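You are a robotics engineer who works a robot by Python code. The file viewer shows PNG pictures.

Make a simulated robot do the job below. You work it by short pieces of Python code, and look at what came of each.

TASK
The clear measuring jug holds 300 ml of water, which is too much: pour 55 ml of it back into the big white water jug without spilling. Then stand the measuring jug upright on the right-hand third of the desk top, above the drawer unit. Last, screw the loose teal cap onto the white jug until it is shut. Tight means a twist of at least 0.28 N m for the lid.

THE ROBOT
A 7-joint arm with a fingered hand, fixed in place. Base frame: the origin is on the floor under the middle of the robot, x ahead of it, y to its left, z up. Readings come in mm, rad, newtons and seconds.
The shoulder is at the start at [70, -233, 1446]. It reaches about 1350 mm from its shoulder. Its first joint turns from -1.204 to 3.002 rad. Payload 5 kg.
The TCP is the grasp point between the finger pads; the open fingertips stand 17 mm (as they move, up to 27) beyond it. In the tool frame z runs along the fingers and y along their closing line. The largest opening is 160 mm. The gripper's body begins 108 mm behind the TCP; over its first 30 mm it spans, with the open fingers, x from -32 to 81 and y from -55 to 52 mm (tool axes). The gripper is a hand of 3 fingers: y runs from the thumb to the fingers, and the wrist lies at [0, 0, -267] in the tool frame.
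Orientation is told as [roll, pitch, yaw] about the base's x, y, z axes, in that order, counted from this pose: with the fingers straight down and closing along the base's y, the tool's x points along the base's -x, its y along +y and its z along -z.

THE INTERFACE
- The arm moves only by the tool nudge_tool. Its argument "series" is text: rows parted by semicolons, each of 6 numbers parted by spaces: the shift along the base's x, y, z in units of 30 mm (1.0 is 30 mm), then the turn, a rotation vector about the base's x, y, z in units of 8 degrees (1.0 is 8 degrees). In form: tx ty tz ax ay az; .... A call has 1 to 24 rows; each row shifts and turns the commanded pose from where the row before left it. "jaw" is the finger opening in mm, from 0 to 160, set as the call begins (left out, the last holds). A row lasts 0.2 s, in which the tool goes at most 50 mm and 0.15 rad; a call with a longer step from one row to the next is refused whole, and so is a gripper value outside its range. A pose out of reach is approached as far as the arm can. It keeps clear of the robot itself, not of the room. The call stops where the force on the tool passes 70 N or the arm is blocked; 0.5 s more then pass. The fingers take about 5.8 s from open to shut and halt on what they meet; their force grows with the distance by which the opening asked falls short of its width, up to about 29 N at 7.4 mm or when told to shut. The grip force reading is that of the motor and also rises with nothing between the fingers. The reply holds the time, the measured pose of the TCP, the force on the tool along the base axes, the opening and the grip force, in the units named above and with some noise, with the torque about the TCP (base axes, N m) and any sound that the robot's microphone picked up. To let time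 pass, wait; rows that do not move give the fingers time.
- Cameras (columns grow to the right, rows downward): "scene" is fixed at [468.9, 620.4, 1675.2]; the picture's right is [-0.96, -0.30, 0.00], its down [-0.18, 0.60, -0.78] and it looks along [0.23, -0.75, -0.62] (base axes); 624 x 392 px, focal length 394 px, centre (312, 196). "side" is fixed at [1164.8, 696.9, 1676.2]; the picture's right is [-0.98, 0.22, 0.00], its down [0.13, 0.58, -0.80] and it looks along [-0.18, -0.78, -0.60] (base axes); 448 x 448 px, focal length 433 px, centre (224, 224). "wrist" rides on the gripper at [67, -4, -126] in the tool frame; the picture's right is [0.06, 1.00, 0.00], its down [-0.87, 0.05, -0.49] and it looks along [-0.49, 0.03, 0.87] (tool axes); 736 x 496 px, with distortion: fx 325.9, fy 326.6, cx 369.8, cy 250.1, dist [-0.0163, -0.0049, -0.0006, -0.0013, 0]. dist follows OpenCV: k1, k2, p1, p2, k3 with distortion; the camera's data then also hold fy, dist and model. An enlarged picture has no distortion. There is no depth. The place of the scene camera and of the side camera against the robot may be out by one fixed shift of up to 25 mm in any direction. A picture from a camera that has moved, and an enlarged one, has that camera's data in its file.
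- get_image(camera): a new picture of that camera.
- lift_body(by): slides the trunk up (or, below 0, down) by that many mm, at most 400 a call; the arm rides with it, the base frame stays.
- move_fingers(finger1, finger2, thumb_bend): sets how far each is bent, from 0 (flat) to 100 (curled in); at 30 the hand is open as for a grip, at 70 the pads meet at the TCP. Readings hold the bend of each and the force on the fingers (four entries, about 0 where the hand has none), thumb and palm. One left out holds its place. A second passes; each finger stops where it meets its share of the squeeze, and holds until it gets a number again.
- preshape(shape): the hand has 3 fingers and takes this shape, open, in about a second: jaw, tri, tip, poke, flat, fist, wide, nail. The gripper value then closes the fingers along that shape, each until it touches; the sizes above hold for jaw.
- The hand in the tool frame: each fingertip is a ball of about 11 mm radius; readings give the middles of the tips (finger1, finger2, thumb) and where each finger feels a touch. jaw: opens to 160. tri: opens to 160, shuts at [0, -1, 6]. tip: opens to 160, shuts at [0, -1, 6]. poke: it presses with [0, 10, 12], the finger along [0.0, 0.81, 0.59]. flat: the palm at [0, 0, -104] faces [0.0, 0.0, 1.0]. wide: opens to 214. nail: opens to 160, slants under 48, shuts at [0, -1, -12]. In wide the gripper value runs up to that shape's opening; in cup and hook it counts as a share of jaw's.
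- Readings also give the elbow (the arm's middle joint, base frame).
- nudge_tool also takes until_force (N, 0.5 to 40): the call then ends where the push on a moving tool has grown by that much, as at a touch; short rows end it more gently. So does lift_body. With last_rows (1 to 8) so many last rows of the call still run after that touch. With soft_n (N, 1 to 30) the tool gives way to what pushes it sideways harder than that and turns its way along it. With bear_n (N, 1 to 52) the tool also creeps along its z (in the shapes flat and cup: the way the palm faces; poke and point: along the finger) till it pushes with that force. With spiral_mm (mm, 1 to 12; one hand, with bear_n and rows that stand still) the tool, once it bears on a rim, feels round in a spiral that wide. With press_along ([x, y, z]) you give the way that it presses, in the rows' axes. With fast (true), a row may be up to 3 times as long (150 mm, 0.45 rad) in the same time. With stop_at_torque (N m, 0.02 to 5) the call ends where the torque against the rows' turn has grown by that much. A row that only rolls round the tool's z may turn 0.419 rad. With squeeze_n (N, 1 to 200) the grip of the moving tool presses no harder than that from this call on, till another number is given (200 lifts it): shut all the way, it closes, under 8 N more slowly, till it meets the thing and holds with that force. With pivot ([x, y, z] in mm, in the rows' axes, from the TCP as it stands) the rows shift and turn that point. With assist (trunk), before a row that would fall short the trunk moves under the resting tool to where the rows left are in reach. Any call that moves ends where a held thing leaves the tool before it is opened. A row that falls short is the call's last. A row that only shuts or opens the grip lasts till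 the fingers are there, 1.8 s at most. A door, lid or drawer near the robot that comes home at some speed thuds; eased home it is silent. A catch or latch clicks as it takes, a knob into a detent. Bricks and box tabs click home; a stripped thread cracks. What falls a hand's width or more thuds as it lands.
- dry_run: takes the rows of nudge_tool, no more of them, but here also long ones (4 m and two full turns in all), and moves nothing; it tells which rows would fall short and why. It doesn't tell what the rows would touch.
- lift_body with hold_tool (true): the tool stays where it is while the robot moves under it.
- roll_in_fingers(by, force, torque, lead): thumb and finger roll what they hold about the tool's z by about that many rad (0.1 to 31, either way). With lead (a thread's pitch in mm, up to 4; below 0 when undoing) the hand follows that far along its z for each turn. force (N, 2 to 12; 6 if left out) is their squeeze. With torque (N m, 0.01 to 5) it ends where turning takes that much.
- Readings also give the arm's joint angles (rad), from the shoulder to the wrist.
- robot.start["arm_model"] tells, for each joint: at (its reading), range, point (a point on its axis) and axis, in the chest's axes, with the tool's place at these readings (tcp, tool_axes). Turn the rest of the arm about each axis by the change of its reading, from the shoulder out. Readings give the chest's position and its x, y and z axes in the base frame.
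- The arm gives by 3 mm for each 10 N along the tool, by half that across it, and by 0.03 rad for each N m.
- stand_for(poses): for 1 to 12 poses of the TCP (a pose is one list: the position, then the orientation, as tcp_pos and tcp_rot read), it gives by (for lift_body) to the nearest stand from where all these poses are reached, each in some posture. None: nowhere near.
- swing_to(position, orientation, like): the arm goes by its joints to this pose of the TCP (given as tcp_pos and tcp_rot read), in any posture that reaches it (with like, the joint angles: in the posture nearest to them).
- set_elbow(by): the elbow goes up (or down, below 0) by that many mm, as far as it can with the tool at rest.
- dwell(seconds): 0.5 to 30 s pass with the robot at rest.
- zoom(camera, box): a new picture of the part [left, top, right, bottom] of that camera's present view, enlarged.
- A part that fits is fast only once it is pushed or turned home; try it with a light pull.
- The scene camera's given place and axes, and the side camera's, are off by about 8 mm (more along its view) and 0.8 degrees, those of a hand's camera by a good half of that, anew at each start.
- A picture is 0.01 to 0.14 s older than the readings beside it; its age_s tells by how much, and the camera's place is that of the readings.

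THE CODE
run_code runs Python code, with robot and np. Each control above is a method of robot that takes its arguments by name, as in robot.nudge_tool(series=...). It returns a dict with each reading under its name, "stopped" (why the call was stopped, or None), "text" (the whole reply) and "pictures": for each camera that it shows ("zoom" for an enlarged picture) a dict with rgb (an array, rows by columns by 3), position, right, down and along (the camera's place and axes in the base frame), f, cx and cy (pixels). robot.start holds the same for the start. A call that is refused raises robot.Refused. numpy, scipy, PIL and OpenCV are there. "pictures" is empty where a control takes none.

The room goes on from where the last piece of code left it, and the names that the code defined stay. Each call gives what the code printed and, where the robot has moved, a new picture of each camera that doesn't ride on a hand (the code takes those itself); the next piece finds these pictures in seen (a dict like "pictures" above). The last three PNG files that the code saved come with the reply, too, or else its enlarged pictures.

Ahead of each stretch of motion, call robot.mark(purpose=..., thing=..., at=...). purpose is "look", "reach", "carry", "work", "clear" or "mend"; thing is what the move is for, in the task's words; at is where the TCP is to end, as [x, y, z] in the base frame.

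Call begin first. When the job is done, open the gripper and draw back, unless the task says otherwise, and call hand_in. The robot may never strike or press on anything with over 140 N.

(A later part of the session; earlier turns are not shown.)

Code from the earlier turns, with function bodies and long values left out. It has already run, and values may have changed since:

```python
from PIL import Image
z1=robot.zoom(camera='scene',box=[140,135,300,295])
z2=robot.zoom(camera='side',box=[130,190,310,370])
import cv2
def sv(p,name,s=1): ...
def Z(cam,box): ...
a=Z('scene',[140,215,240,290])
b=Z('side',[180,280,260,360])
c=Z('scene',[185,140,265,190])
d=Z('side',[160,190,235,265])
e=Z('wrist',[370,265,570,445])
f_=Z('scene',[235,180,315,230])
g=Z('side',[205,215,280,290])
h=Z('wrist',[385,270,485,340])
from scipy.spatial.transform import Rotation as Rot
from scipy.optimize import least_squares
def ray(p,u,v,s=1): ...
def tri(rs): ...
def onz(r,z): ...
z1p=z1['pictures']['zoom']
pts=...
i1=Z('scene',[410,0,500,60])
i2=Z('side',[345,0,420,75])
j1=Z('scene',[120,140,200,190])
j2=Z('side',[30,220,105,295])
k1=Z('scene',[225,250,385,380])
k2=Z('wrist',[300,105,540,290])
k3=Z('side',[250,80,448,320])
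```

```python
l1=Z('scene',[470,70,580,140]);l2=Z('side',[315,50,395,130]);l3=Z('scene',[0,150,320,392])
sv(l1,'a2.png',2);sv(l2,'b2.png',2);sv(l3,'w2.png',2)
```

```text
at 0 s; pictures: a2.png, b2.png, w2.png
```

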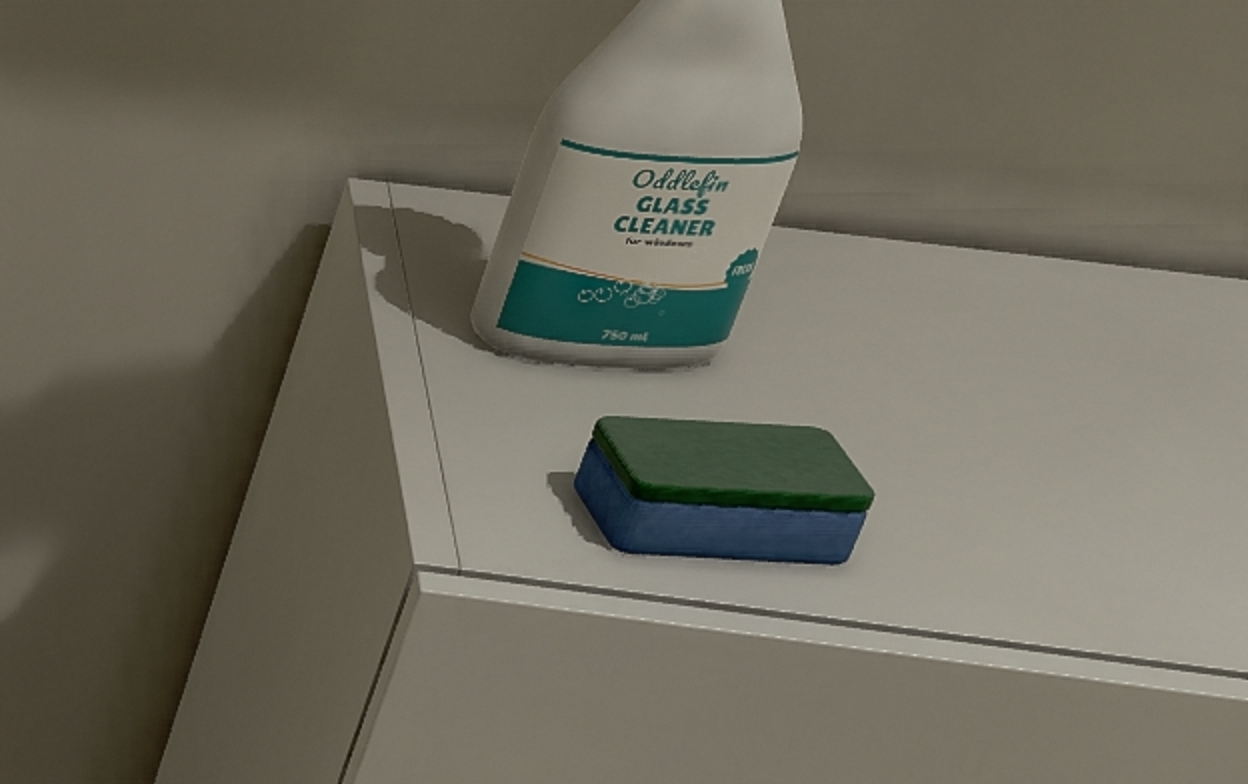

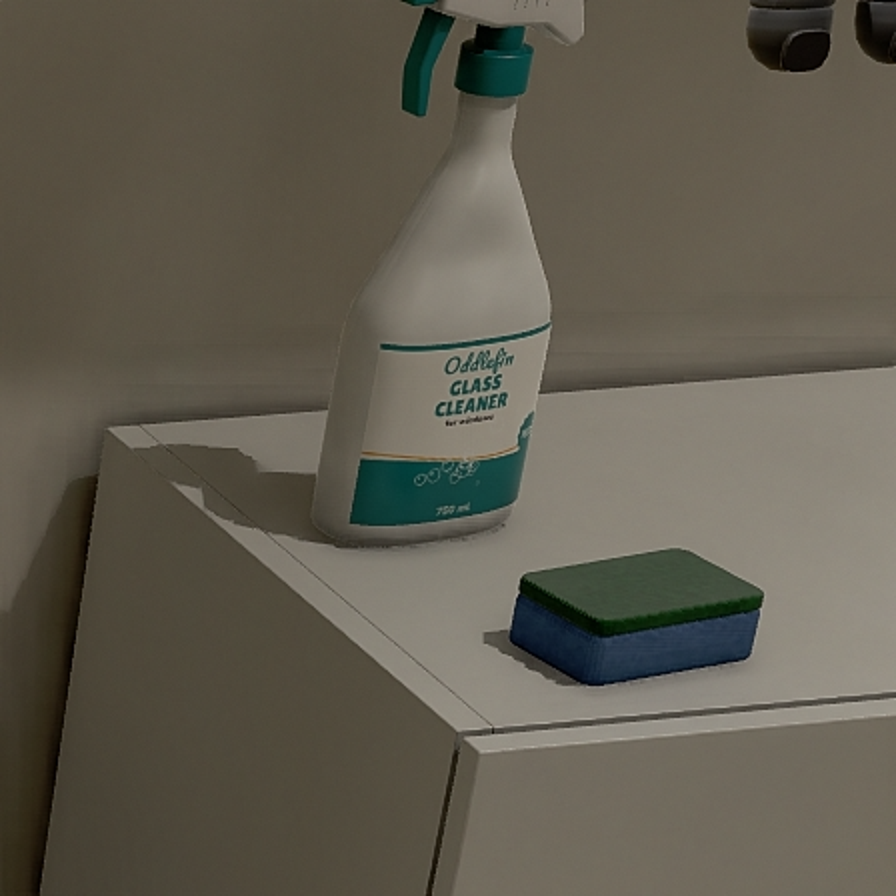

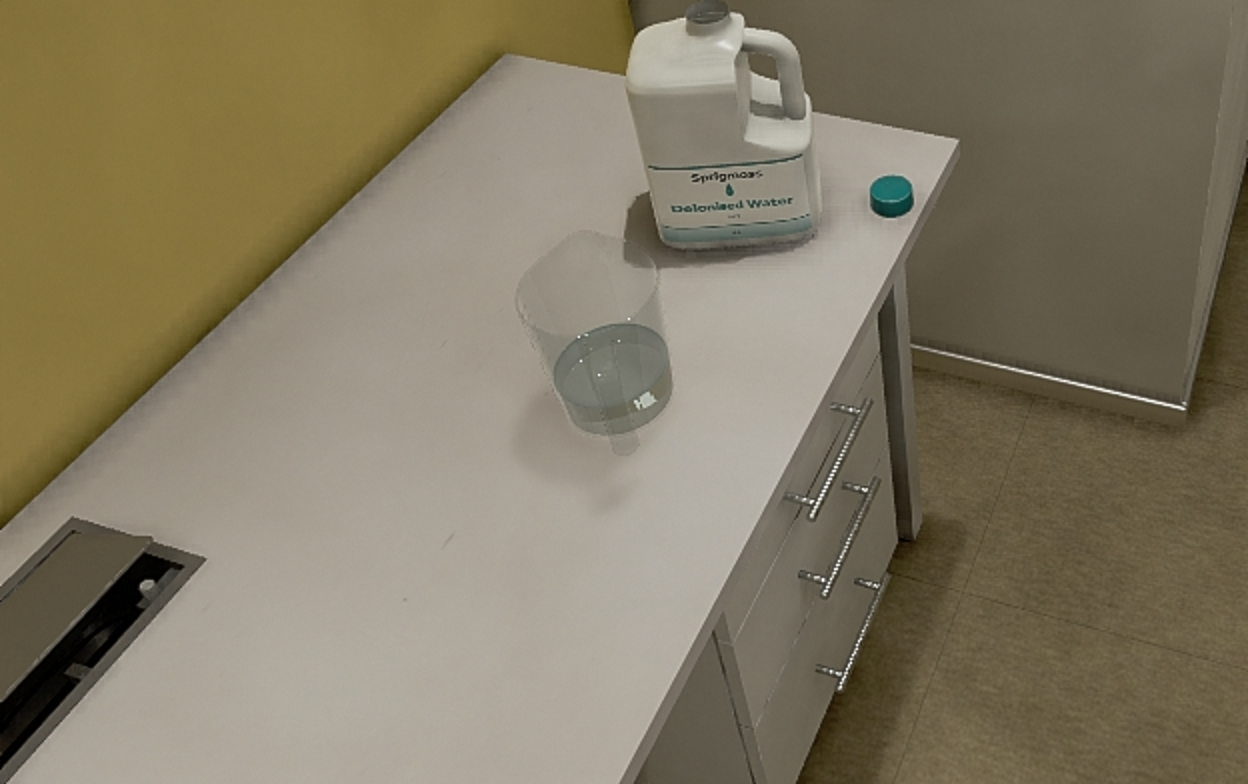

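```python
R0=np.diag([-1.,1,-1])
def Rtool(rot): return Rot.from_euler('xyz',rot).as_matrix()@R0
def camR(p): 
    M=np.array([p['right'],p['down'],p['along']]).T
    U,_,V=np.linalg.svd(M);return U@V
def cname(p):
    q=np.array(p['position'])
    if np.linalg.norm(q-[468.9,620.4,1675.2])<1:return 0
    if np.linalg.norm(q-[1164.8,696.9,1676.2])<1:return 1
    return 2
CP=np.zeros(21)
def cpose(p,P=None):
    if P is None:P=CP
    if '_R' not in p: p['_R']=camR(p);p['_i']=cname(p)
    i=p['_i'];R=p['_R']
    o=np.array(p['position'],float)+R@P[6*i+3:6*i+6]+(P[18:21] if i<2 else 0)
    return o,R@Rot.from_rotvec(P[6*i:6*i+3]).as_matrix()
def proj(p,X,s=1,P=None):
    o,R=cpose(p,P);Y=(np.asarray(X,float)-o)@R
    x=Y[...,0]/Y[...,2];y=Y[...,1]/Y[...,2]
    if 'dist' in p:
        k1_,k2_,p1,p2,_=p['dist'];r2=x*x+y*y;m=1+k1_*r2+k2_*r2*r2
        x,y=x*m+2*p1*x*y+p2*(r2+2*x*x),y*m+p1*(r2+2*y*y)+2*p2*x*y
    return np.stack([p['cx']+p['f']*x,p['cy']+p.get('fy',p['f'])*y],-1)*s
def cray(p,u,v,s=1):
    o,R=cpose(p);d=R@np.array([(u/s-p['cx'])/p['f'],(v/s-p['cy'])/p.get('fy',p['f']),1]);return o,d/np.linalg.norm(d)
OBS={'corner':[(f_,952,207,2),(g,426,178,2),(h,174,229,2)],
'cap':[(f_,626,441,2),(g,416,413,2),(h,848,487,2)],
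'neck':[(c,521.5,215.5,2),(d,398.5,174,2),(e,772,877,2)],
'back':[(j1,282,207.5,1),(j2,799.5-624,202,1),(e,227,880,2)],
'skirt':[(k1,992,157,2),(k2,216,116,2),(k3,257,824,2)],
'A':[(k1,578,499,2),(k2,680,447,2)],'B':[(k1,1224,676,2)],'C':[(k2,1254,482,2)],
'h1':[(k1,401,143,2),(k2,910,832,2)],'h2':[(k1,294,364,2),(k2,1181,846,2)],
'h3':[(k1,416,290,2),(k2,863,722,2)],'h4':[(k1,317,508,2),(k2,1105,737,2)],
'h5':[(k1,436,468,2),(k2,810,603,2)],'h6':[(k1,347,683,2),(k2,1021,615,2)],
'cb':[(l1,349,178,2),(l2,107,427,2)],'cs':[(l1,459,569,2),(l2,493,728,2)],'lab':[(l1,497,328,2),(l2,350,524,2)],
'drop':[(z1p,324.5,181,1),(g,24,597,2)]}
s0=robot.start
ft=np.array(s0['tcp_pos'])+np.array(s0['fingertips'])@Rtool(s0['tcp_rot']).T
KN=[(ft[0],(i1,604,688,2),1.2),(ft[1],(i1,447,672,2),1.2),(ft[0],(i2,600,623,2),1.2),(ft[1],(i2,485,630,2),1.2),(ft[2],(i2,193,433,2),1.2)]
def BA():
    global CP,PT
    names=list(OBS)
    X0=[]
    for n in names:
        rs=[cray(*o) for o in OBS[n]]
        X0.append(tri(rs)[0] if len(rs)>1 else onz(rs[0],0))
    def res(x,verbose=False):
        P=x[:21];X=dict(zip(names,x[21:].reshape(-1,3)));r=[]
        for n in names:
            for p,u,v,s in OBS[n]:
                dist=np.linalg.norm(X[n]-p['position'])
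                er=(proj(p,X[n],s,P)-[u,v])/s/p['f']*dist
                r+=list(er/(0.3+dist*0.0005+(dist*0.001 if p['_i']==2 else 0)))
                if verbose and np.abs(er).max()>1:print(n,p['_i'],er)
        for Xk,(p,u,v,s),sg in KN:
            dist=np.linalg.norm(Xk-p['position'])
            er=(proj(p,Xk,s,P)-[u,v])/s/p['f']*dist;r+=list(er/sg)
            if verbose:print('kn',p['_i'],er)
        r+=[X[n][2]/1 for n in 'ABC']
        r+=[(X['corner'][2]-X['back'][2])/.5,(X['cb'][2]-X['cs'][2])/1]
        r+=[(X[a_][2]-X[b_][2]) for a_,b_ in(('h1','h2'),('h3','h4'),('h5','h6'))]
        r+=list(X['h1'][:2]-X['h5'][:2])+list(X['h2'][:2]-X['h6'][:2])
        r+=[(np.linalg.norm(X['A']-X['B'])-np.linalg.norm(X['A']-X['C']))/2]
        for i,k in enumerate((1,1,.55)):
            r+=list(P[6*i:6*i+3]/(0.009*k))+list(P[6*i+3:6*i+6]/(np.array([4.5,4.5,8])*k))
        r+=list(P[18:21]/12)
        return np.array(r)
    so=least_squares(res,np.r_[CP,np.ravel(X0)],x_scale='jac')
    CP=so.x[:21];PT=dict(zip(names,so.x[21:].reshape(-1,3)))
    res(so.x,True)
    sd=np.sqrt(np.diag(np.linalg.inv(so.jac.T@so.jac)))
    print('cost',so.cost)
    for i in range(3):print(np.degrees(CP[6*i:6*i+3]),CP[6*i+3:6*i+6])
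    print(CP[18:])
    for n,s_ in zip(names,sd[21:].reshape(-1,3)):print(n,PT[n],s_)
BA()
m1=Z('wrist',[60,170,220,290]);m2=Z('wrist',[505,170,685,300])
sv(m1,'a.png');sv(m2,'b.png')
print(proj(m1,ft),proj(m2,ft))
```

```text
back 2 [ 0.08 -1.2 ]
h2 2 [-1.5   0.21]
h3 2 [1.23 1.18]
h4 2 [-1.43 -0.42]
h5 2 [1.68 0.17]
kn 0 [-0.71 -0.12]
kn 0 [ 0.54 -0.1 ]
kn 1 [-0.79  0.34]
kn 1 [0.32 0.14]
kn 1 [ 0.49 -0.07]
cost 6.666471347100425
[-0.54  0.36  0.22] [ 0.84  1.67 -7.46]
[-0.16 -0.28 -0.27] [-1.43 -0.41  7.77]
[ 0.1  -0.15 -0.04] [-0.05  0.49  5.15]
[-5.32  0.24 -6.91]
corner [ 848.79 -458.97  749.91] [2.27 3.31 2.22]
cap [ 883.35 -332.97  771.05] [2.45 3.44 2.14]
neck [1033.05 -273.61 1005.44] [2.78 3.6  1.86]
back [1451.42 -459.27  749.97] [4.15 4.83 2.28]
skirt [ 573.88 -733.97   47.43] [3.21 4.89 4.71]
A [ 823.61 -345.13    0.05] [3.37 5.01 0.99]
B [ 323.67 -345.08    0.01] [3.16 5.26 1.  ]
C [824.23 154.53  -0.04] [4.7  5.7  0.99]
h1 [ 894.16 -246.79  515.97] [2.97 4.27 2.61]
h2 [892.76 -79.04 516.23] [3.16 4.44 2.62]
h3 [ 894.24 -246.11  368.03] [3.11 4.41 3.06]
h4 [893.46 -79.09 368.33] [3.28 4.54 3.05]
h5 [ 894.13 -246.88  159.35] [3.12 4.39 3.47]
h6 [892.8  -79.23 159.54] [3.31 4.55 3.47]
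cb [   74.24 -1579.94   803.28] [ 5.71 11.84  5.11]
cs [   57.43 -1181.75   803.21] [4.68 8.78 5.02]
lab [   28.06 -1397.11   815.62] [ 5.61 11.25  5.48]
drop [1009.81 -219.08  830.29] [2.88 4.1  2.75]
[[2173.08  195.57]
 [2079.56  428.65]
 [ 444.7   226.96]] [[  287.96   181.3 ]
 [  202.18   395.09]
 [-1297.36   210.1 ]]
at 0 s; pictures: a.png, b.png
```

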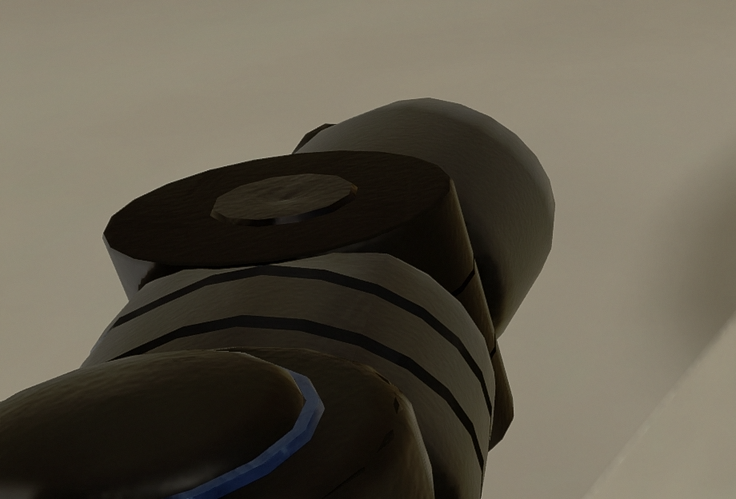

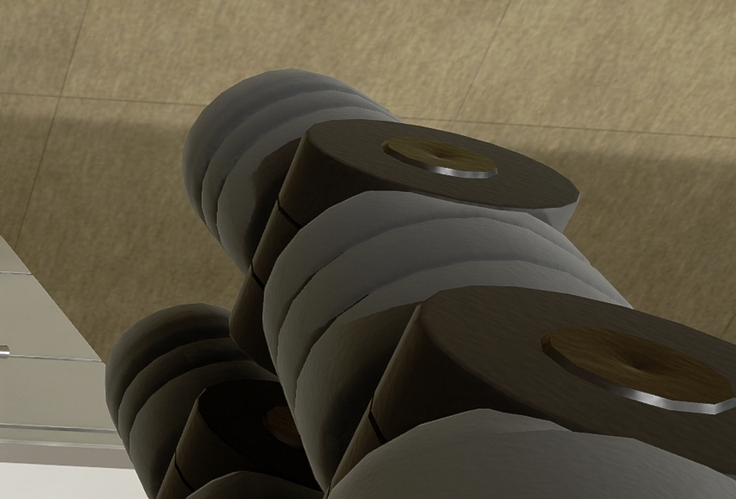

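```python
def fitcirc(obs,x0,zfix=None):
    rs=[cray(p,u,v,s) for p,s,L in obs for u,v in L]
    def res(x):
        z=x[2] if zfix is None else zfix
        return [np.linalg.norm(onz(r,z)[:2]-x[:2])-x[3] for r in rs]+([x[2]-zfix] if zfix is not None else [])
    so=least_squares(res,x0);return so.x,np.std(so.fun)
rimA=[(300,285),(310,335),(340,372),(400,396),(480,405),(560,396),(650,360),(710,318),(750,265),(767,205),(757,160),(725,120),(315,232),(345,190)]
rimB=[(108,285),(125,360),(170,422),(260,470),(400,490),(520,467),(600,425),(652,355),(672,280),(655,195),(600,125),(520,85),(420,70)]
rim=fitcirc([(a,2,rimA),(b,2,rimB)],[1020,-20,900,60]);print('rim',rim)
wA=[(424,540),(450,595),(520,634),(600,637),(700,605),(770,540),(795,465),(770,405),(720,372),(655,363),(560,385),(460,450)]
wB=[(170,595),(200,505),(280,435),(400,408),(510,435),(590,505),(620,595),(590,685),(520,745),(400,768),(290,750),(200,680)]
wat=fitcirc([(a,2,wA),(b,2,wB)],[1020,-20,790,50]);print('water',wat)
bA=[(480,692),(530,724),(600,738),(700,718),(780,665),(815,595)];bB=[(195,790),(250,855),(320,882),(400,888),(500,865),(570,820),(610,750)]
print('bot',fitcirc([(a,2,bA),(b,2,bB)],[1020,-20,750,50],751))
nA=[(412,228),(440,183),(490,164),(545,158),(600,170),(630,205),(610,240),(560,265),(500,273),(440,260)]
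nB=[(305,178),(330,141),(400,122),(465,137),(492,172),(465,209),(398,226),(330,211)]
nC=[(720,880),(735,857),(775,846),(812,853),(825,872),(808,897),(770,909),(733,900)]
print('neck',fitcirc([(c,2,nA),(d,2,nB),(e,2,nC)],[1033,-273,1005,20]))
print('capbot',fitcirc([(f_,2,[(525,525),(560,566),(625,581),(700,560),(735,510)]),(g,2,[(328,478),(360,517),(415,530),(475,515),(504,478)]),(h,2,[(701,425),(740,352),(835,314),(920,342),(948,378)])],[883,-333,750,22],750))
for uv in [(140,125),(150,115),(165,106)]:print('spout',tri([cray(a,520,65,2),cray(b,*uv,2)]))
print('handle end',tri([cray(a,660,770,2),cray(b,718,845,2)]))
print('handle root',tri([cray(a,612,408,2),cray(b,622,405,2)]),tri([cray(a,526,425,2),cray(b,560,455,2)]))
def enh(p,name,s=2,cl=4):
    im=cv2.resize(p['rgb'],None,fx=s,fy=s,interpolation=cv2.INTER_CUBIC).astype(float)
    bl=cv2.GaussianBlur(im,(0,0),12*s/2)
    o=np.clip(bl+(cv2.GaussianBlur(im,(0,0),.8)-bl)*cl,0,255).astype(np.uint8)
    if name:Image.fromarray(o).save(name)
    return o
enh(a,'a.png');enh(b,'b.png');
```

```text
rim (array([1028.06,   -9.27,  894.58,   60.15]), np.float64(0.7629787708220251))
water (array([1028.25,   -9.5 ,  791.8 ,   50.66]), np.float64(0.6679707738992776))
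bot (array([1028.82,   -9.69,  751.  ,   51.84]), np.float64(0.8289728748905897))
neck (array([1033.06, -273.47, 1005.67,   21.05]), np.float64(0.32011978067308494))
capbot (array([ 883.4 , -332.9 ,  750.  ,   23.49]), np.float64(0.299305125587682))
spout (array([1072.84,  -71.66,  887.49]), [1.7, 1.7])
spout (array([1070.6 ,  -69.63,  890.99]), [0.9, 0.9])
spout (array([1067.45,  -66.42,  895.48]), [0.3, 0.3])
handle end (array([972.57,  65.34, 781.83]), [1.4, 1.4])
handle root (array([986.18,  28.  , 882.  ]), [0.6, 0.6]) (array([1002.48,   41.19,  884.8 ]), [1.0, 1.0])
at 0 s; pictures: a.png, b.png
```

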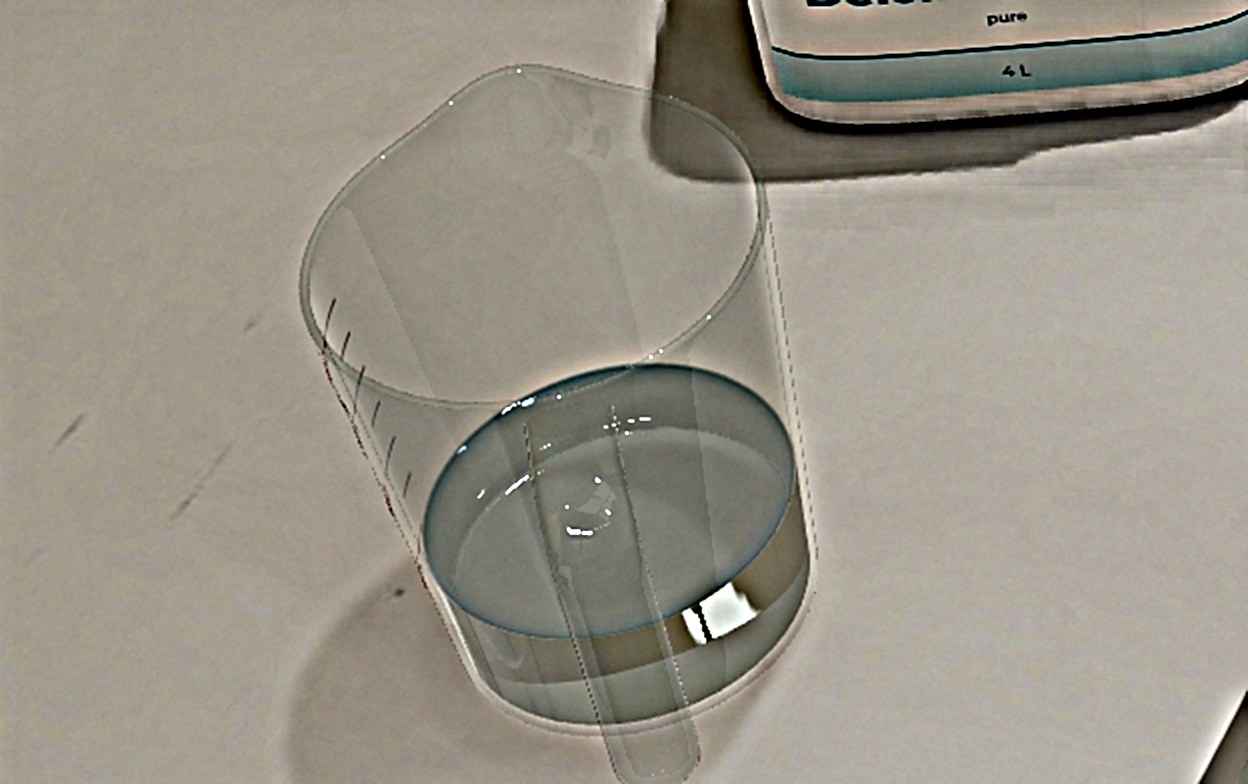

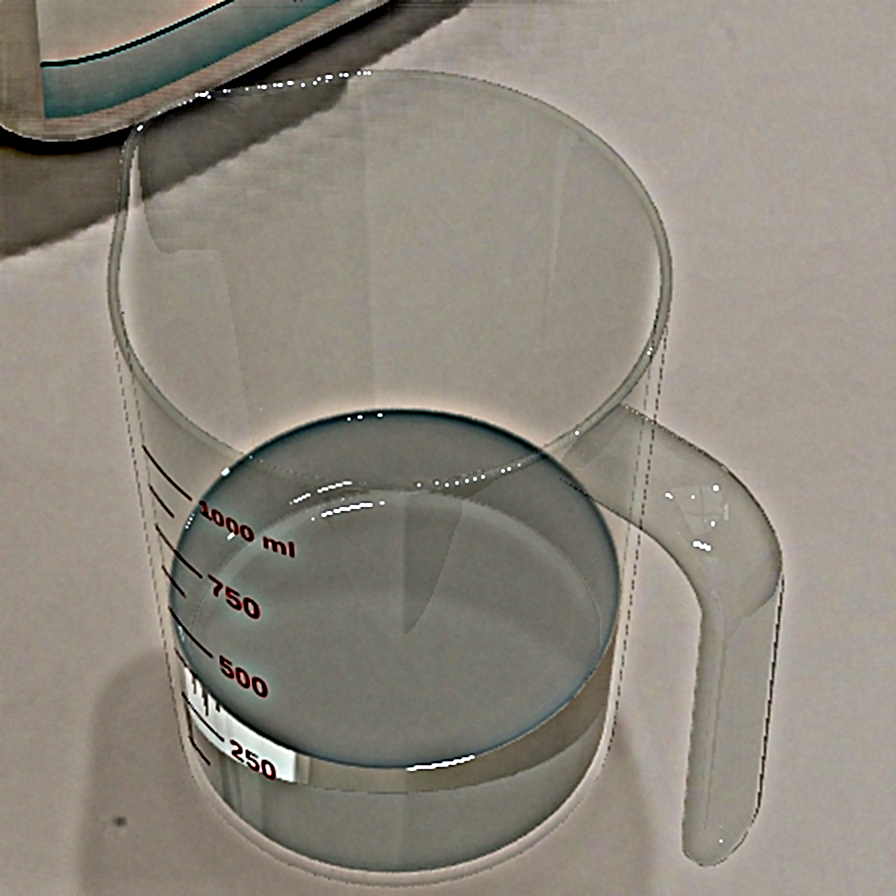

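```python
print('white base wrist',[onz(cray(h,*uv,2),755) for uv in [(650,860),(720,790),(900,738),(1080,694),(1180,720)]])
print('white base scene',[onz(cray(z1p,*uv),752) for uv in [(280,224),(330,223),(380,218),(392,208)]])
print('handle foot',tri([cray(c,938,705,2),cray(d,668,520,2),cray(e,662,518,2)]))
print('handle bend',tri([cray(c,885,385,2),cray(d,645,250,2),cray(e,715,700,2)]))
print('handle root',tri([cray(c,690,345,2),cray(e,737,765,2)]))
print('shoulder',tri([cray(c,650,500,2),cray(d,615,410,2),cray(e,862,725,2)]))
print('front shoulder',tri([cray(c,175,585,2),cray(d,235,560,2)]))
def Rh(head,pitch):
    hd=np.radians(head);p=np.radians(pitch)
    fw=np.array([np.cos(hd),np.sin(hd),0]);up=np.array([0,0,1.])
    z=fw*np.cos(p)-up*np.sin(p);x=fw*np.sin(p)+up*np.cos(p)
    return np.array([x,np.cross(z,x),z]).T
def rpy(R): return Rot.from_matrix(R@R0.T).as_euler('xyz')
def pose(p,R): return [float(v) for v in p]+[float(v) for v in rpy(R)]
for ph in (10,20,30):
    P=[pose([1020,1,835],Rh(-54,ph)),pose([940,110,880],Rh(-54,ph)),pose([980,-202,1081],Rh(-54,ph+76)),pose([950,-125,835],Rh(-54,ph)),pose([1033,-273,1040],R0),pose([883,-333,770],R0)]
    print(ph,robot.stand_for(poses=P)['text'])
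n1=Z('wrist',[660,220,736,340]);sv(n1,'a.png')
```

```text
white base wrist [array([ 991.39, -350.61,  755.  ]), array([ 972.31, -339.65,  755.  ]), array([ 956.75, -306.73,  755.  ]), array([ 943.42, -273.89,  755.  ]), array([ 948.68, -253.19,  755.  ])]
white base scene [array([1078.94, -198.42,  752.  ]), array([1013.85, -220.18,  752.  ]), array([ 951.9 , -249.42,  752.  ]), array([ 944.15, -273.18,  752.  ])]
handle foot (array([ 968.98, -299.86,  877.16]), [1.1, 2.4, 1.5])
handle bend (array([ 973.4 , -297.19,  962.79]), [3.0, 3.0, 5.3])
handle root (array([1006.92, -284.7 ,  973.15]), [0.8, 0.8])
shoulder (array([ 991.61, -234.16,  965.77]), [4.9, 3.7, 1.5])
front shoulder (array([1082.29, -206.25,  953.06]), [1.3, 1.3])
10 by: None
20 by: -100.0
30 by: None
at 0 s; pictures: scene, side, a.png
```

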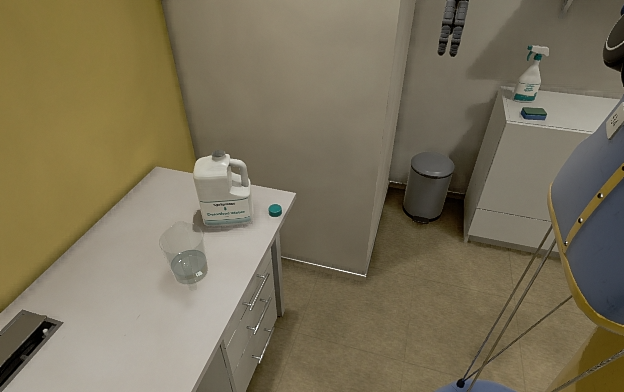

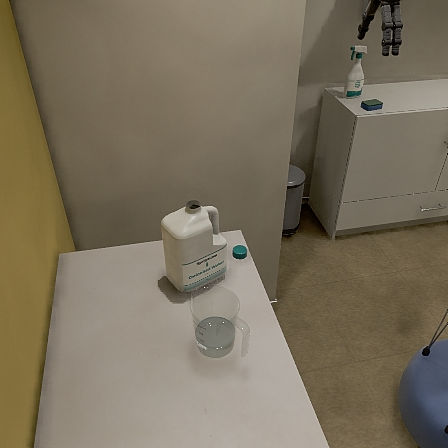

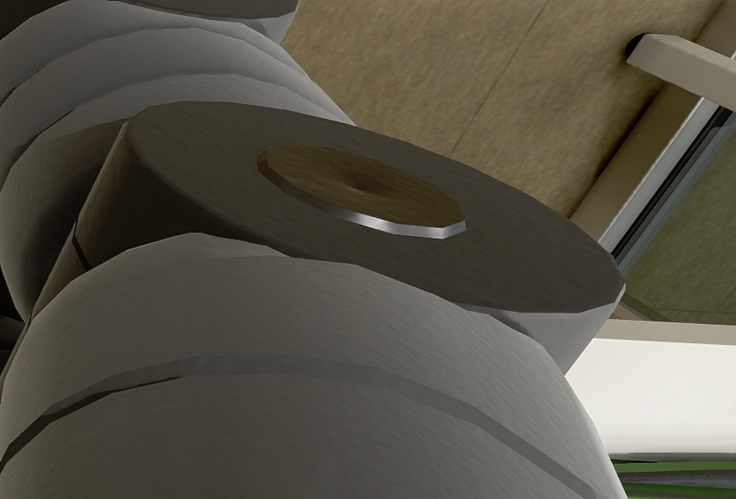

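```python
print('far leg',onz(cray(n1,635,48),5),'near leg',onz(cray(k2,588,552,2),5))
AM=s0['arm_model'];q0=np.array(AM['at']);RG=np.array(AM['range']);AP=np.array(AM['point']);AX=np.array(AM['axis']);AX/=np.linalg.norm(AX,axis=1)[:,None]
def rv(v): return cv2.Rodrigues(np.asarray(v,float))[0]
CH=np.array(s0['chest position']);CA=np.array(s0['chest axes']).T
def FK(q,dz=0,full=False):
    R=np.eye(3);t=np.zeros(3);ps=[]
    for i in range(7):
        ps.append(R@AP[i]+t)
        Ri=rv(AX[i]*(q[i]-q0[i]));t=t+R@(AP[i]-Ri@AP[i]);R=R@Ri
    p=CH+[0,0,dz]+CA@(R@np.array(AM['tcp'])+t);Rt=CA@R@np.array(AM['tool_axes']).T
    if full:return p,Rt,[CH+[0,0,dz]+CA@x for x in ps]
    return p,Rt
print(FK(q0))
def logR(R):return Rot.from_matrix(R).as_rotvec()
def IK(p,R,qs,dz,w=1.):
    mid=RG.mean(1);hw=(RG[:,1]-RG[:,0])/2
    def res(q):
        pp,RR=FK(q,dz);return np.r_[pp-p,300*logR(RR@R.T),w*3*((q-mid)/hw)**3]
    so=least_squares(res,np.clip(qs,RG[:,0]+1e-3,RG[:,1]-1e-3),bounds=(RG[:,0],RG[:,1]),max_nfev=100)
    return so.x,np.linalg.norm(so.fun[:6])
for dz in (-100,-200,-300):
  for ph in (20,30):
    print(dz,ph);q=q0.copy();q[6]=-1
    for n,p,R in [('pre',[940,110,880],Rh(-54,ph)),('gr',[1020,1,835],Rh(-54,ph)),('mid',[990,-160,1020],Rh(-54,ph+40)),('pour',[980,-202,1081],Rh(-54,ph+76)),('put',[950,-125,835],Rh(-54,ph)),('cap',[883,-333,770],Rh(-90,90)),('neck',[1033,-273,1040],Rh(-90,90))]:
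        q,er=IK(np.array(p),R,q,dz);print(' ',n,q,round(er,1),FK(q,dz,True)[2][3].round())
```

```text
far leg [ 941.83 1288.78    5.  ] near leg [ 922.79 -414.23    5.  ]
(array([ 417.13, -545.04, 1326.61]), array([[-1., -0.,  0.],
       [-0.,  1., -0.],
       [-0., -0., -1.]]))
-100 20
  pre [-1.15  2.57  0.85  2.04 -0.68 -0.71 -1.4 ] 409.7 [ 524. -515. 1520.]
  gr [-1.15  2.57  0.74  1.93 -0.61 -0.7  -1.46] 382.3 [ 524. -517. 1517.]
  mid [-1.15  2.57  0.98  1.71 -1.05 -0.18 -1.19] 144.6 [ 524. -512. 1525.]
  pour [-1.15  2.57  1.    1.42 -1.06  0.45 -1.29] 81.7 [ 524. -512. 1526.]
  put [-1.15  2.57  0.67  1.96 -0.74 -0.76 -1.32] 300.3 [ 524. -519. 1515.]
  cap [-1.15  2.57  0.4   1.65 -0.46  0.21 -0.53] 102.3 [ 521. -526. 1509.]
  neck [-1.15  2.57  0.88  1.36 -0.96  0.38 -0.73] 94.6 [ 524. -514. 1522.]
-100 30
  pre [-1.15  2.57  0.88  2.02 -0.72 -0.57 -1.28] 387.9 [ 524. -514. 1521.]
  gr [-1.15  2.57  0.76  1.91 -0.65 -0.57 -1.36] 361.8 [ 524. -517. 1518.]
  mid [-1.15  2.57  0.98  1.65 -1.01 -0.02 -1.19] 131.0 [ 524. -513. 1525.]
  pour [-1.15  2.57  0.95  1.36 -0.98  0.64 -1.28] 83.3 [ 524. -513. 1524.]
  put [-1.15  2.57  0.7   1.93 -0.76 -0.62 -1.24] 276.4 [ 524. -518. 1516.]
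  cap [-1.15  2.57  0.4   1.65 -0.46  0.21 -0.53] 102.3 [ 521. -526. 1509.]
  neck [-1.15  2.57  0.88  1.36 -0.96  0.38 -0.73] 94.6 [ 524. -514. 1522.]
-200 20
  pre [-1.15  2.57  0.97  2.04 -0.83 -0.73 -1.38] 377.3 [ 524. -513. 1424.]
  gr [-1.15  2.57  0.85  1.92 -0.75 -0.73 -1.45] 342.9 [ 524. -515. 1421.]
  mid [-1.15  2.57  1.15  1.66 -1.24 -0.16 -1.22] 126.4 [ 523. -510. 1431.]
  pour [-1.15  2.57  1.19  1.34 -1.29  0.44 -1.39] 76.9 [ 523. -509. 1432.]
  put [-1.15  2.57  0.81  1.95 -0.95 -0.77 -1.25] 260.6 [ 524. -516. 1419.]
  cap [-1.15  2.57  0.56  1.58 -0.7   0.31 -0.58] 45.5 [ 523. -522. 1412.]
  neck [-1.15  2.57  1.07  1.27 -1.2   0.37 -0.85] 84.2 [ 524. -511. 1428.]
-200 30
  pre [-1.15  2.57  1.    2.01 -0.87 -0.57 -1.25] 356.1 [ 524. -512. 1426.]
  gr [-1.15  2.57  0.88  1.89 -0.79 -0.58 -1.34] 323.0 [ 524. -514. 1422.]
  mid [-1.15  2.57  1.15  1.6  -1.21 -0.   -1.24] 114.4 [ 523. -510. 1431.]
  pour [-1.15  2.57  1.15  1.28 -1.24  0.63 -1.41] 79.1 [ 523. -510. 1430.]
  put [-1.15  2.57  0.84  1.93 -0.97 -0.62 -1.19] 236.8 [ 524. -515. 1420.]
  cap [-1.15  2.57  0.56  1.58 -0.7   0.31 -0.58] 45.5 [ 523. -522. 1412.]
  neck [-1.15  2.57  1.07  1.27 -1.2   0.37 -0.85] 84.2 [ 524. -511. 1428.]
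-300 20
  pre [-1.15  2.57  1.1   2.02 -0.99 -0.73 -1.36] 353.2 [ 524. -511. 1329.]
  gr [-1.15  2.57  0.98  1.91 -0.9  -0.75 -1.43] 312.2 [ 524. -513. 1325.]
  mid [-1.15  2.57  1.32  1.61 -1.42 -0.16 -1.27] 120.2 [ 522. -508. 1337.]
  pour [-1.15  2.57  1.37  1.27 -1.47  0.41 -1.46] 85.2 [ 521. -508. 1340.]
  put [-1.15  2.57  0.96  1.94 -1.18 -0.75 -1.19] 229.8 [ 524. -513. 1324.]
  cap [-1.15  2.57  0.75  1.49 -1.    0.39 -0.69] 7.1 [ 524. -517. 1318.]
  neck [-1.15  2.57  1.27  1.19 -1.41  0.32 -0.94] 87.1 [ 522. -509. 1335.]
-300 30
  pre [-1.15  2.57  1.14  1.99 -1.03 -0.56 -1.23] 333.2 [ 523. -510. 1330.]
  gr [-1.15  2.57  1.01  1.88 -0.95 -0.59 -1.33] 293.5 [ 524. -512. 1326.]
  mid [-1.15  2.57  1.33  1.54 -1.39 -0.   -1.29] 110.4 [ 522. -508. 1337.]
  pour [-1.15  2.57  1.35  1.2  -1.46  0.58 -1.5 ] 87.5 [ 522. -508. 1338.]
  put [-1.15  2.57  0.99  1.91 -1.18 -0.6  -1.15] 206.8 [ 524. -512. 1325.]
  cap [-1.15  2.57  0.75  1.49 -1.    0.39 -0.69] 7.1 [ 524. -517. 1318.]
  neck [-1.15  2.57  1.27  1.19 -1.41  0.32 -0.94] 87.1 [ 522. -509. 1335.]
at 0 s; pictures: none, as the robot has not moved
```

```python
rng=np.random.default_rng(0)
def marg(q):return np.minimum(q-RG[:,0],RG[:,1]-q).min()
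def IKall(p,R,dz,n=14):
    out=[]
    for i in range(n):
        q,er=IK(np.array(p,float),R,rng.uniform(RG[:,0],RG[:,1]),dz)
        if er<1 and all(np.abs(q-o).max()>.2 for o in out):out.append(q)
    return sorted(out,key=lambda q:-marg(q))
for dz in (-150,-280):
  for ph in (20,):
    print(dz,ph)
    for n,p,R in [('pre',[940,110,880],Rh(-54,ph)),('gr',[1020,1,835],Rh(-54,ph)),('mid',[990,-160,1020],Rh(-54,ph+40)),('pour',[980,-202,1081],Rh(-54,ph+76)),('put',[1000,-80,835],Rh(-54,ph)),('cap',[883,-333,770],Rh(-90,90)),('neck',[1033,-273,1040],Rh(-90,90))]:
        for q in IKall(p,R,dz):print(' ',n,q,round(marg(q),2),FK(q,dz,True)[2][3].round())
```

```text
-150 20
  gr [ 1.08 -0.04 -1.27  0.9  -0.75 -1.86 -2.21] 0.15 [ 567. -174. 1039.]
  gr [ 1.14 -0.08 -1.78  0.82  0.98 -1.87  2.66] 0.14 [ 572. -154. 1055.]
  mid [ 1.98  0.13 -2.31  1.29 -1.27  0.11 -1.12] 0.19 [ 593. -281. 1496.]
  pour [ 2.02  0.26 -2.36  1.04 -1.19  0.8  -1.45] 0.21 [ 576. -353. 1509.]
  pour [ 2.06 -0.21  2.52  1.04  1.2   0.8   0.23] 0.04 [ 573. -136. 1527.]
  put [ 1.02  0.13 -1.24  1.13 -0.7  -1.91 -2.28] 0.09 [ 554. -271. 1011.]
  put [ 1.18  0.11 -1.84  1.09  0.91 -1.94  2.78] 0.07 [ 587. -260. 1074.]
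  cap [ 1.61  0.62 -2.04  1.33 -1.15  0.14 -0.84] 0.32 [ 545. -534. 1298.]
  cap [ 1.74 -0.31  2.3   1.37  0.93  0.28  0.47] 0.1 [ 610.  -91. 1361.]
  neck [ 1.92  0.24 -2.38  0.84 -1.24  0.72 -0.99] 0.18 [ 598. -342. 1457.]
  neck [ 1.93 -0.15  2.41  0.86  1.18  0.76  0.86] 0.16 [ 603. -171. 1466.]
-280 20
  gr [ 1.11  0.02 -1.15  1.11 -0.64 -2.01 -2.47] 0.0 [ 580. -207.  930.]
  gr [ 1.28  0.04 -1.69  1.11  0.64 -2.01  2.87] 0.0 [ 607. -219.  999.]
  mid [ 2.15  0.1  -2.37  1.28 -1.29  0.28 -1.18] 0.18 [ 554. -263. 1451.]
  pour [ 2.17  0.16 -2.56  0.97 -1.19  1.07 -1.5 ] 0.01 [ 547. -301. 1456.]
  pour [ 2.14 -0.14  2.57  0.87  1.42  0.95  0.48] 0.0 [ 559. -176. 1438.]
  put [ 1.1   0.2  -1.25  1.33 -0.34 -2.01 -2.71] 0.0 [ 573. -310.  926.]
  cap [ 1.84  0.63 -2.15  1.42 -1.18  0.27 -0.78] 0.28 [ 531. -537. 1272.]
  cap [ 1.94 -0.3   2.35  1.47  0.94  0.42  0.41] 0.1 [ 586.  -90. 1338.]
  neck [ 2.04  0.15 -2.57  0.74 -1.3   0.97 -1.08] 0.0 [ 581. -295. 1392.]
  neck [ 2.06 -0.07  2.57  0.78  1.24  1.    0.95] 0.0 [ 581. -214. 1400.]
at 0 s; pictures: none, as the robot has not moved
```

```python
RG0=RG.copy();RG=RG0.copy();RG[5]=[-1.45,1.45]
def IK(p,R,qs,dz,w=1.):
    mid=RG.mean(1);hw=(RG[:,1]-RG[:,0])/2
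    def res(q):
        pp,RR=FK(q,dz);m=np.minimum(q-RG[:,0],RG[:,1]-q)
        return np.r_[pp-p,300*logR(RR@R.T),w*3*np.exp(-m/0.15)]
    so=least_squares(res,np.clip(qs,RG[:,0]+1e-3,RG[:,1]-1e-3),bounds=(RG[:,0],RG[:,1]),max_nfev=150)
    return so.x,np.linalg.norm(so.fun[:6])
qs=np.array([1.6,.2,-2.2,1.,-.8,0,-1.2])
for ph in (20,30,40):
  for dz in (100,0,-50,-100,-150):
    print(ph,dz)
    G=np.array([1021,0,838.]);Rg=Rh(-54,ph)
    for n,p,R in [('pre',G-120*Rg[:,2],Rg),('gr',G,Rg),('pour',[980,-202,1081],Rh(-54,ph+76)),('pour30',[963,-228,1081],Rh(-30,ph+76)),('put',[1000,-80,838],Rh(-40,ph))]:
        q,er=IK(np.array(p),R,qs,dz)
        if er<1:print(' ',n,q,round(marg(q),2),FK(q,dz,True)[2][3].round())
```

```text
20 100
  pour [ 1.69  0.3  -2.2   0.98 -1.11  0.52 -1.46] 0.36 [ 614. -372. 1586.]
  pour30 [ 1.7   0.33 -2.22  1.01 -1.14  0.52 -1.89] 0.33 [ 610. -385. 1593.]
  put [ 1.11 -0.12 -2.13  0.64 -1.   -1.14 -1.47] 0.28 [ 556. -136. 1280.]
20 0
  gr [ 1.09 -0.32 -1.7   0.25 -0.88 -1.35 -1.85] 0.08 [ 529.  -19. 1201.]
  pour [ 1.82  0.31 -2.24  1.04 -1.15  0.6  -1.44] 0.32 [ 602. -376. 1558.]
  pour30 [ 1.84  0.33 -2.27  1.07 -1.18  0.61 -1.87] 0.29 [ 597. -387. 1565.]
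  put [ 1.22 -0.04 -2.01  0.86 -1.31 -1.21 -1.27] 0.15 [ 590. -178. 1239.]
20 -50
  gr [ 1.16 -0.33 -1.72  0.29 -1.17 -1.32 -1.59] 0.08 [ 544.  -18. 1182.]
  pour [ 1.89  0.3  -2.27  1.05 -1.17  0.66 -1.44] 0.3 [ 595. -372. 1542.]
  pour30 [ 1.9   0.32 -2.29  1.08 -1.2   0.66 -1.88] 0.27 [ 590. -384. 1549.]
  put [ 1.41 -0.15 -2.39  0.97 -1.41 -0.82 -0.95] 0.06 [ 609. -123. 1279.]
20 -100
  gr [ 1.22 -0.31 -1.71  0.35 -1.39 -1.31 -1.42] 0.07 [ 558.  -24. 1160.]
  pour [ 1.95  0.29 -2.29  1.05 -1.2   0.72 -1.45] 0.27 [ 587. -366. 1524.]
  pour30 [ 1.97  0.31 -2.32  1.08 -1.22  0.72 -1.89] 0.24 [ 581. -377. 1531.]
  put [ 1.51 -0.17 -2.46  1.07 -1.43 -0.72 -0.87] 0.03 [ 617. -116. 1284.]
20 -150
  pour [ 2.01  0.27 -2.33  1.03 -1.22  0.78 -1.48] 0.24 [ 578. -356. 1504.]
  pour30 [ 2.03  0.29 -2.36  1.06 -1.25  0.79 -1.92] 0.21 [ 572. -366. 1512.]
  put [ 1.61 -0.17 -2.49  1.17 -1.44 -0.64 -0.83] 0.02 [ 619. -113. 1286.]
30 100
  pre [ 1.05 -0.37 -1.54  0.3  -0.96 -1.38 -1.78] 0.03 [ 514.    4. 1294.]
  gr [ 0.95 -0.29 -1.46  0.23 -0.04 -1.3  -2.67] 0.11 [ 500.  -36. 1241.]
  pour [ 1.65  0.27 -2.23  0.82 -1.13  0.76 -1.57] 0.34 [ 619. -356. 1565.]
  pour30 [ 1.65  0.22 -2.34  0.75 -1.23  0.84 -2.07] 0.23 [ 624. -326. 1565.]
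  put [ 1.15 -0.03 -2.01  0.76 -1.01 -1.05 -1.54] 0.37 [ 574. -180. 1302.]
30 0
  pre [ 1.17 -0.37 -1.52  0.36 -1.47 -1.35 -1.36] 0.0 [ 540.    6. 1248.]
  gr [ 1.14 -0.26 -1.6   0.35 -1.06 -1.26 -1.73] 0.14 [ 552.  -50. 1221.]
  pour [ 1.78  0.29 -2.27  0.89 -1.17  0.83 -1.55] 0.29 [ 609. -364. 1537.]
  pour30 [ 1.79  0.22 -2.38  0.83 -1.27  0.91 -2.06] 0.18 [ 616. -333. 1539.]
  put [ 1.34 -0.04 -2.17  0.96 -1.28 -0.88 -1.2 ] 0.19 [ 610. -179. 1298.]
30 -50
  gr [ 1.2  -0.25 -1.6   0.41 -1.28 -1.24 -1.54] 0.15 [ 567.  -58. 1199.]
  pour [ 1.85  0.28 -2.3   0.91 -1.19  0.88 -1.55] 0.26 [ 603. -361. 1521.]
  pour30 [ 1.85  0.21 -2.42  0.84 -1.3   0.97 -2.08] 0.15 [ 610. -328. 1522.]
  put [ 1.47 -0.08 -2.32  1.06 -1.32 -0.72 -1.05] 0.15 [ 622. -162. 1313.]
30 -100
  gr [ 1.37 -0.35 -2.27  0.48 -1.46 -0.54 -1.17] 0.01 [ 573.  -15. 1218.]
  pour [ 1.91  0.26 -2.34  0.9  -1.22  0.94 -1.57] 0.23 [ 597. -354. 1502.]
  pour30 [ 1.91  0.19 -2.47  0.83 -1.34  1.04 -2.11] 0.1 [ 604. -318. 1502.]
  put [ 1.57 -0.09 -2.37  1.15 -1.34 -0.63 -0.99] 0.13 [ 627. -157. 1317.]
30 -150
  gr [ 1.5  -0.36 -2.45  0.65 -1.47 -0.31 -1.04] 0.0 [ 584.  -14. 1232.]
  pour [ 1.96  0.24 -2.38  0.88 -1.26  1.02 -1.6 ] 0.18 [ 590. -341. 1481.]
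  pour30 [ 1.96  0.16 -2.54  0.81 -1.39  1.13 -2.17] 0.03 [ 597. -301. 1479.]
  put [ 1.66 -0.09 -2.4   1.23 -1.35 -0.56 -0.95] 0.12 [ 627. -155. 1317.]
40 100
  pre [ 1.11 -0.29 -1.45  0.41 -1.19 -1.26 -1.63] 0.11 [ 544.  -36. 1315.]
  gr [ 1.01 -0.22 -1.38  0.34 -0.52 -1.25 -2.3 ] 0.18 [ 532.  -76. 1265.]
  pour [ 1.59  0.19 -2.36  0.57 -1.17  1.1  -1.72] 0.2 [ 627. -311. 1529.]
  put [ 1.16  0.04 -1.86  0.83 -1.   -0.98 -1.67] 0.45 [ 580. -222. 1309.]
40 0
  pre [ 1.43 -0.39 -2.34  0.62 -1.45 -0.28 -1.04] 0.01 [ 570.    7. 1350.]
  gr [ 1.16 -0.2  -1.49  0.44 -1.15 -1.18 -1.71] 0.2 [ 569.  -86. 1232.]
  pour [ 1.73  0.22 -2.38  0.69 -1.21  1.14 -1.69] 0.18 [ 621. -329. 1506.]
  put [ 1.41  0.   -2.17  1.02 -1.21 -0.69 -1.26] 0.26 [ 620. -203. 1333.]
40 -50
  pre [ 1.55 -0.39 -2.41  0.76 -1.45 -0.16 -0.97] 0.01 [ 579.    5. 1356.]
  gr [ 1.2  -0.17 -1.43  0.52 -1.32 -1.23 -1.59] 0.14 [ 581. -101. 1202.]
  pour [ 1.79  0.21 -2.42  0.71 -1.23  1.19 -1.7 ] 0.14 [ 616. -327. 1491.]
  put [ 1.51 -0.01 -2.25  1.11 -1.24 -0.59 -1.16] 0.23 [ 629. -198. 1338.]
40 -100
  pre [ 1.65 -0.39 -2.43  0.85 -1.45 -0.07 -0.93] 0.01 [ 581.    3. 1357.]
  gr [ 1.47 -0.29 -2.33  0.64 -1.39 -0.29 -1.12] 0.08 [ 594.  -44. 1268.]
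  pour [ 1.86  0.2  -2.48  0.73 -1.24  1.26 -1.7 ] 0.09 [ 610. -321. 1474.]
  put [ 1.6  -0.01 -2.3   1.19 -1.26 -0.52 -1.11] 0.21 [ 631. -196. 1339.]
40 -150
  pre [ 1.74 -0.39 -2.44  0.92 -1.45 -0.   -0.92] 0.01 [ 578.    2. 1354.]
  gr [ 1.58 -0.29 -2.39  0.75 -1.4  -0.19 -1.06] 0.07 [ 601.  -48. 1271.]
  pour [ 1.93  0.18 -2.56  0.76 -1.19  1.34 -1.65] 0.01 [ 601. -316. 1462.]
  put [ 1.69 -0.02 -2.32  1.25 -1.27 -0.45 -1.07] 0.2 [ 630. -196. 1337.]
at 0 s; pictures: none, as the robot has not moved
```

```python
def rows_from(poses,p0,Rs):
    out=[];p=np.array(p0,float);R=Rs
    for pp,RR in poses:
        out.append(np.r_[(np.array(pp)-p)/30,np.degrees(logR(RR@R.T))/8]);p=np.array(pp,float);R=RR
    return out
def ser(rows):return '; '.join(' '.join('%.5f'%v for v in r) for r in rows)
def slerp(Ra,Rb,t):return rv(logR(Rb@Ra.T)*t)@Ra
def bez(P,t):
    P=[np.array(p,float) for p in P]
    while len(P)>1:P=[(1-t)*x+t*y for x,y in zip(P[:-1],P[1:])]
    return P[0]
p0=np.array(s0['tcp_pos']);Rs=Rtool(s0['tcp_rot'])
Rg=Rh(-54,32);PRE=np.array([1012,2,975.])
path=[(bez([p0,[850,-150,1200],PRE],t),slerp(Rs,Rg,t)) for t in np.linspace(0,1,25)[1:]]
print(robot.dry_run(series=ser(rows_from(path,p0,Rs)))['text'])
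for P_ in ([1012,2,975],[1012,5,940],[1018,4,900],[1022,0,840]):
    q,er=IK(np.array(P_),Rg,qs,0);print(P_,q,er,marg(q))
qpre,er=IK(PRE,Rg,qs,0)
for t in np.linspace(0,1,11):
    p,R,J=FK(q0+(qpre-q0)*t,0,True);print(round(t,1),p.round(),J[3].round(),J[5].round(),round(np.linalg.norm(np.cross(p-p0,(PRE-p0)/np.linalg.norm(PRE-p0)))))
```

```text
would fall short: row 8, 9, 10, 11, 12, 13, 14, 15, 16, 17, 18, 19, 20, 21, 22, 23, 24 (row 8: joint 2, 5 at its end (1 is at the shoulder); short by 17.0 mm and 0.035 rad; another posture of the arm reaches the last pose; with assist the robot looks for a place from which the rows are in reach)
fingertips at the last pose, as now bent (base frame): [[945.0, -61.0, 985.0], [936.0, -48.0, 960.0], [1087.0, 54.0, 973.0]]
[1012, 2, 975] [ 1.51 -0.34 -2.44  0.69 -1.46 -0.29 -1.02] 0.2258244826208507 0.008275153643976019
[1012, 5, 940] [ 1.42 -0.35 -2.37  0.58 -1.45 -0.39 -1.08] 0.20171755369709135 0.015068597899098979
[1018, 4, 900] [ 1.21 -0.23 -1.55  0.46 -1.35 -1.26 -1.51] 0.09107050598617443 0.11926121348584351
[1022, 0, 840] [ 1.15 -0.25 -1.58  0.37 -1.09 -1.24 -1.72] 0.04365556096821352 0.15123777828949153
0.0 [ 417. -545. 1327.] [  15. -700. 1755.] [ 417. -544. 1593.] 9
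0.1 [ 463. -583. 1235.] [  30. -765. 1623.] [ 452. -635. 1497.] 92
0.2 [ 508. -579. 1113.] [  80. -794. 1490.] [ 503. -672. 1363.] 192
0.3 [ 552. -526.  983.] [ 160. -783. 1371.] [ 568. -644. 1222.] 277
0.4 [ 589. -435.  865.] [ 260. -736. 1279.] [ 637. -557. 1097.] 342
0.5 [ 617. -333.  773.] [ 368. -655. 1223.] [ 699. -432. 1007.] 391
0.6 [ 646. -245.  712.] [ 469. -548. 1204.] [ 747. -295.  954.] 420
0.7 [ 695. -184.  688.] [ 549. -423. 1220.] [ 786. -163.  938.] 413
0.8 [ 781. -140.  712.] [ 599. -288. 1263.] [822. -45. 958.] 351
0.9 [898. -89. 804.] [ 613. -151. 1322.] [ 857.   67. 1017.] 215
1.0 [1012.    2.  975.] [ 587.  -21. 1385.] [ 879.  185. 1116.] 0
at 0 s; pictures: scene, side
```

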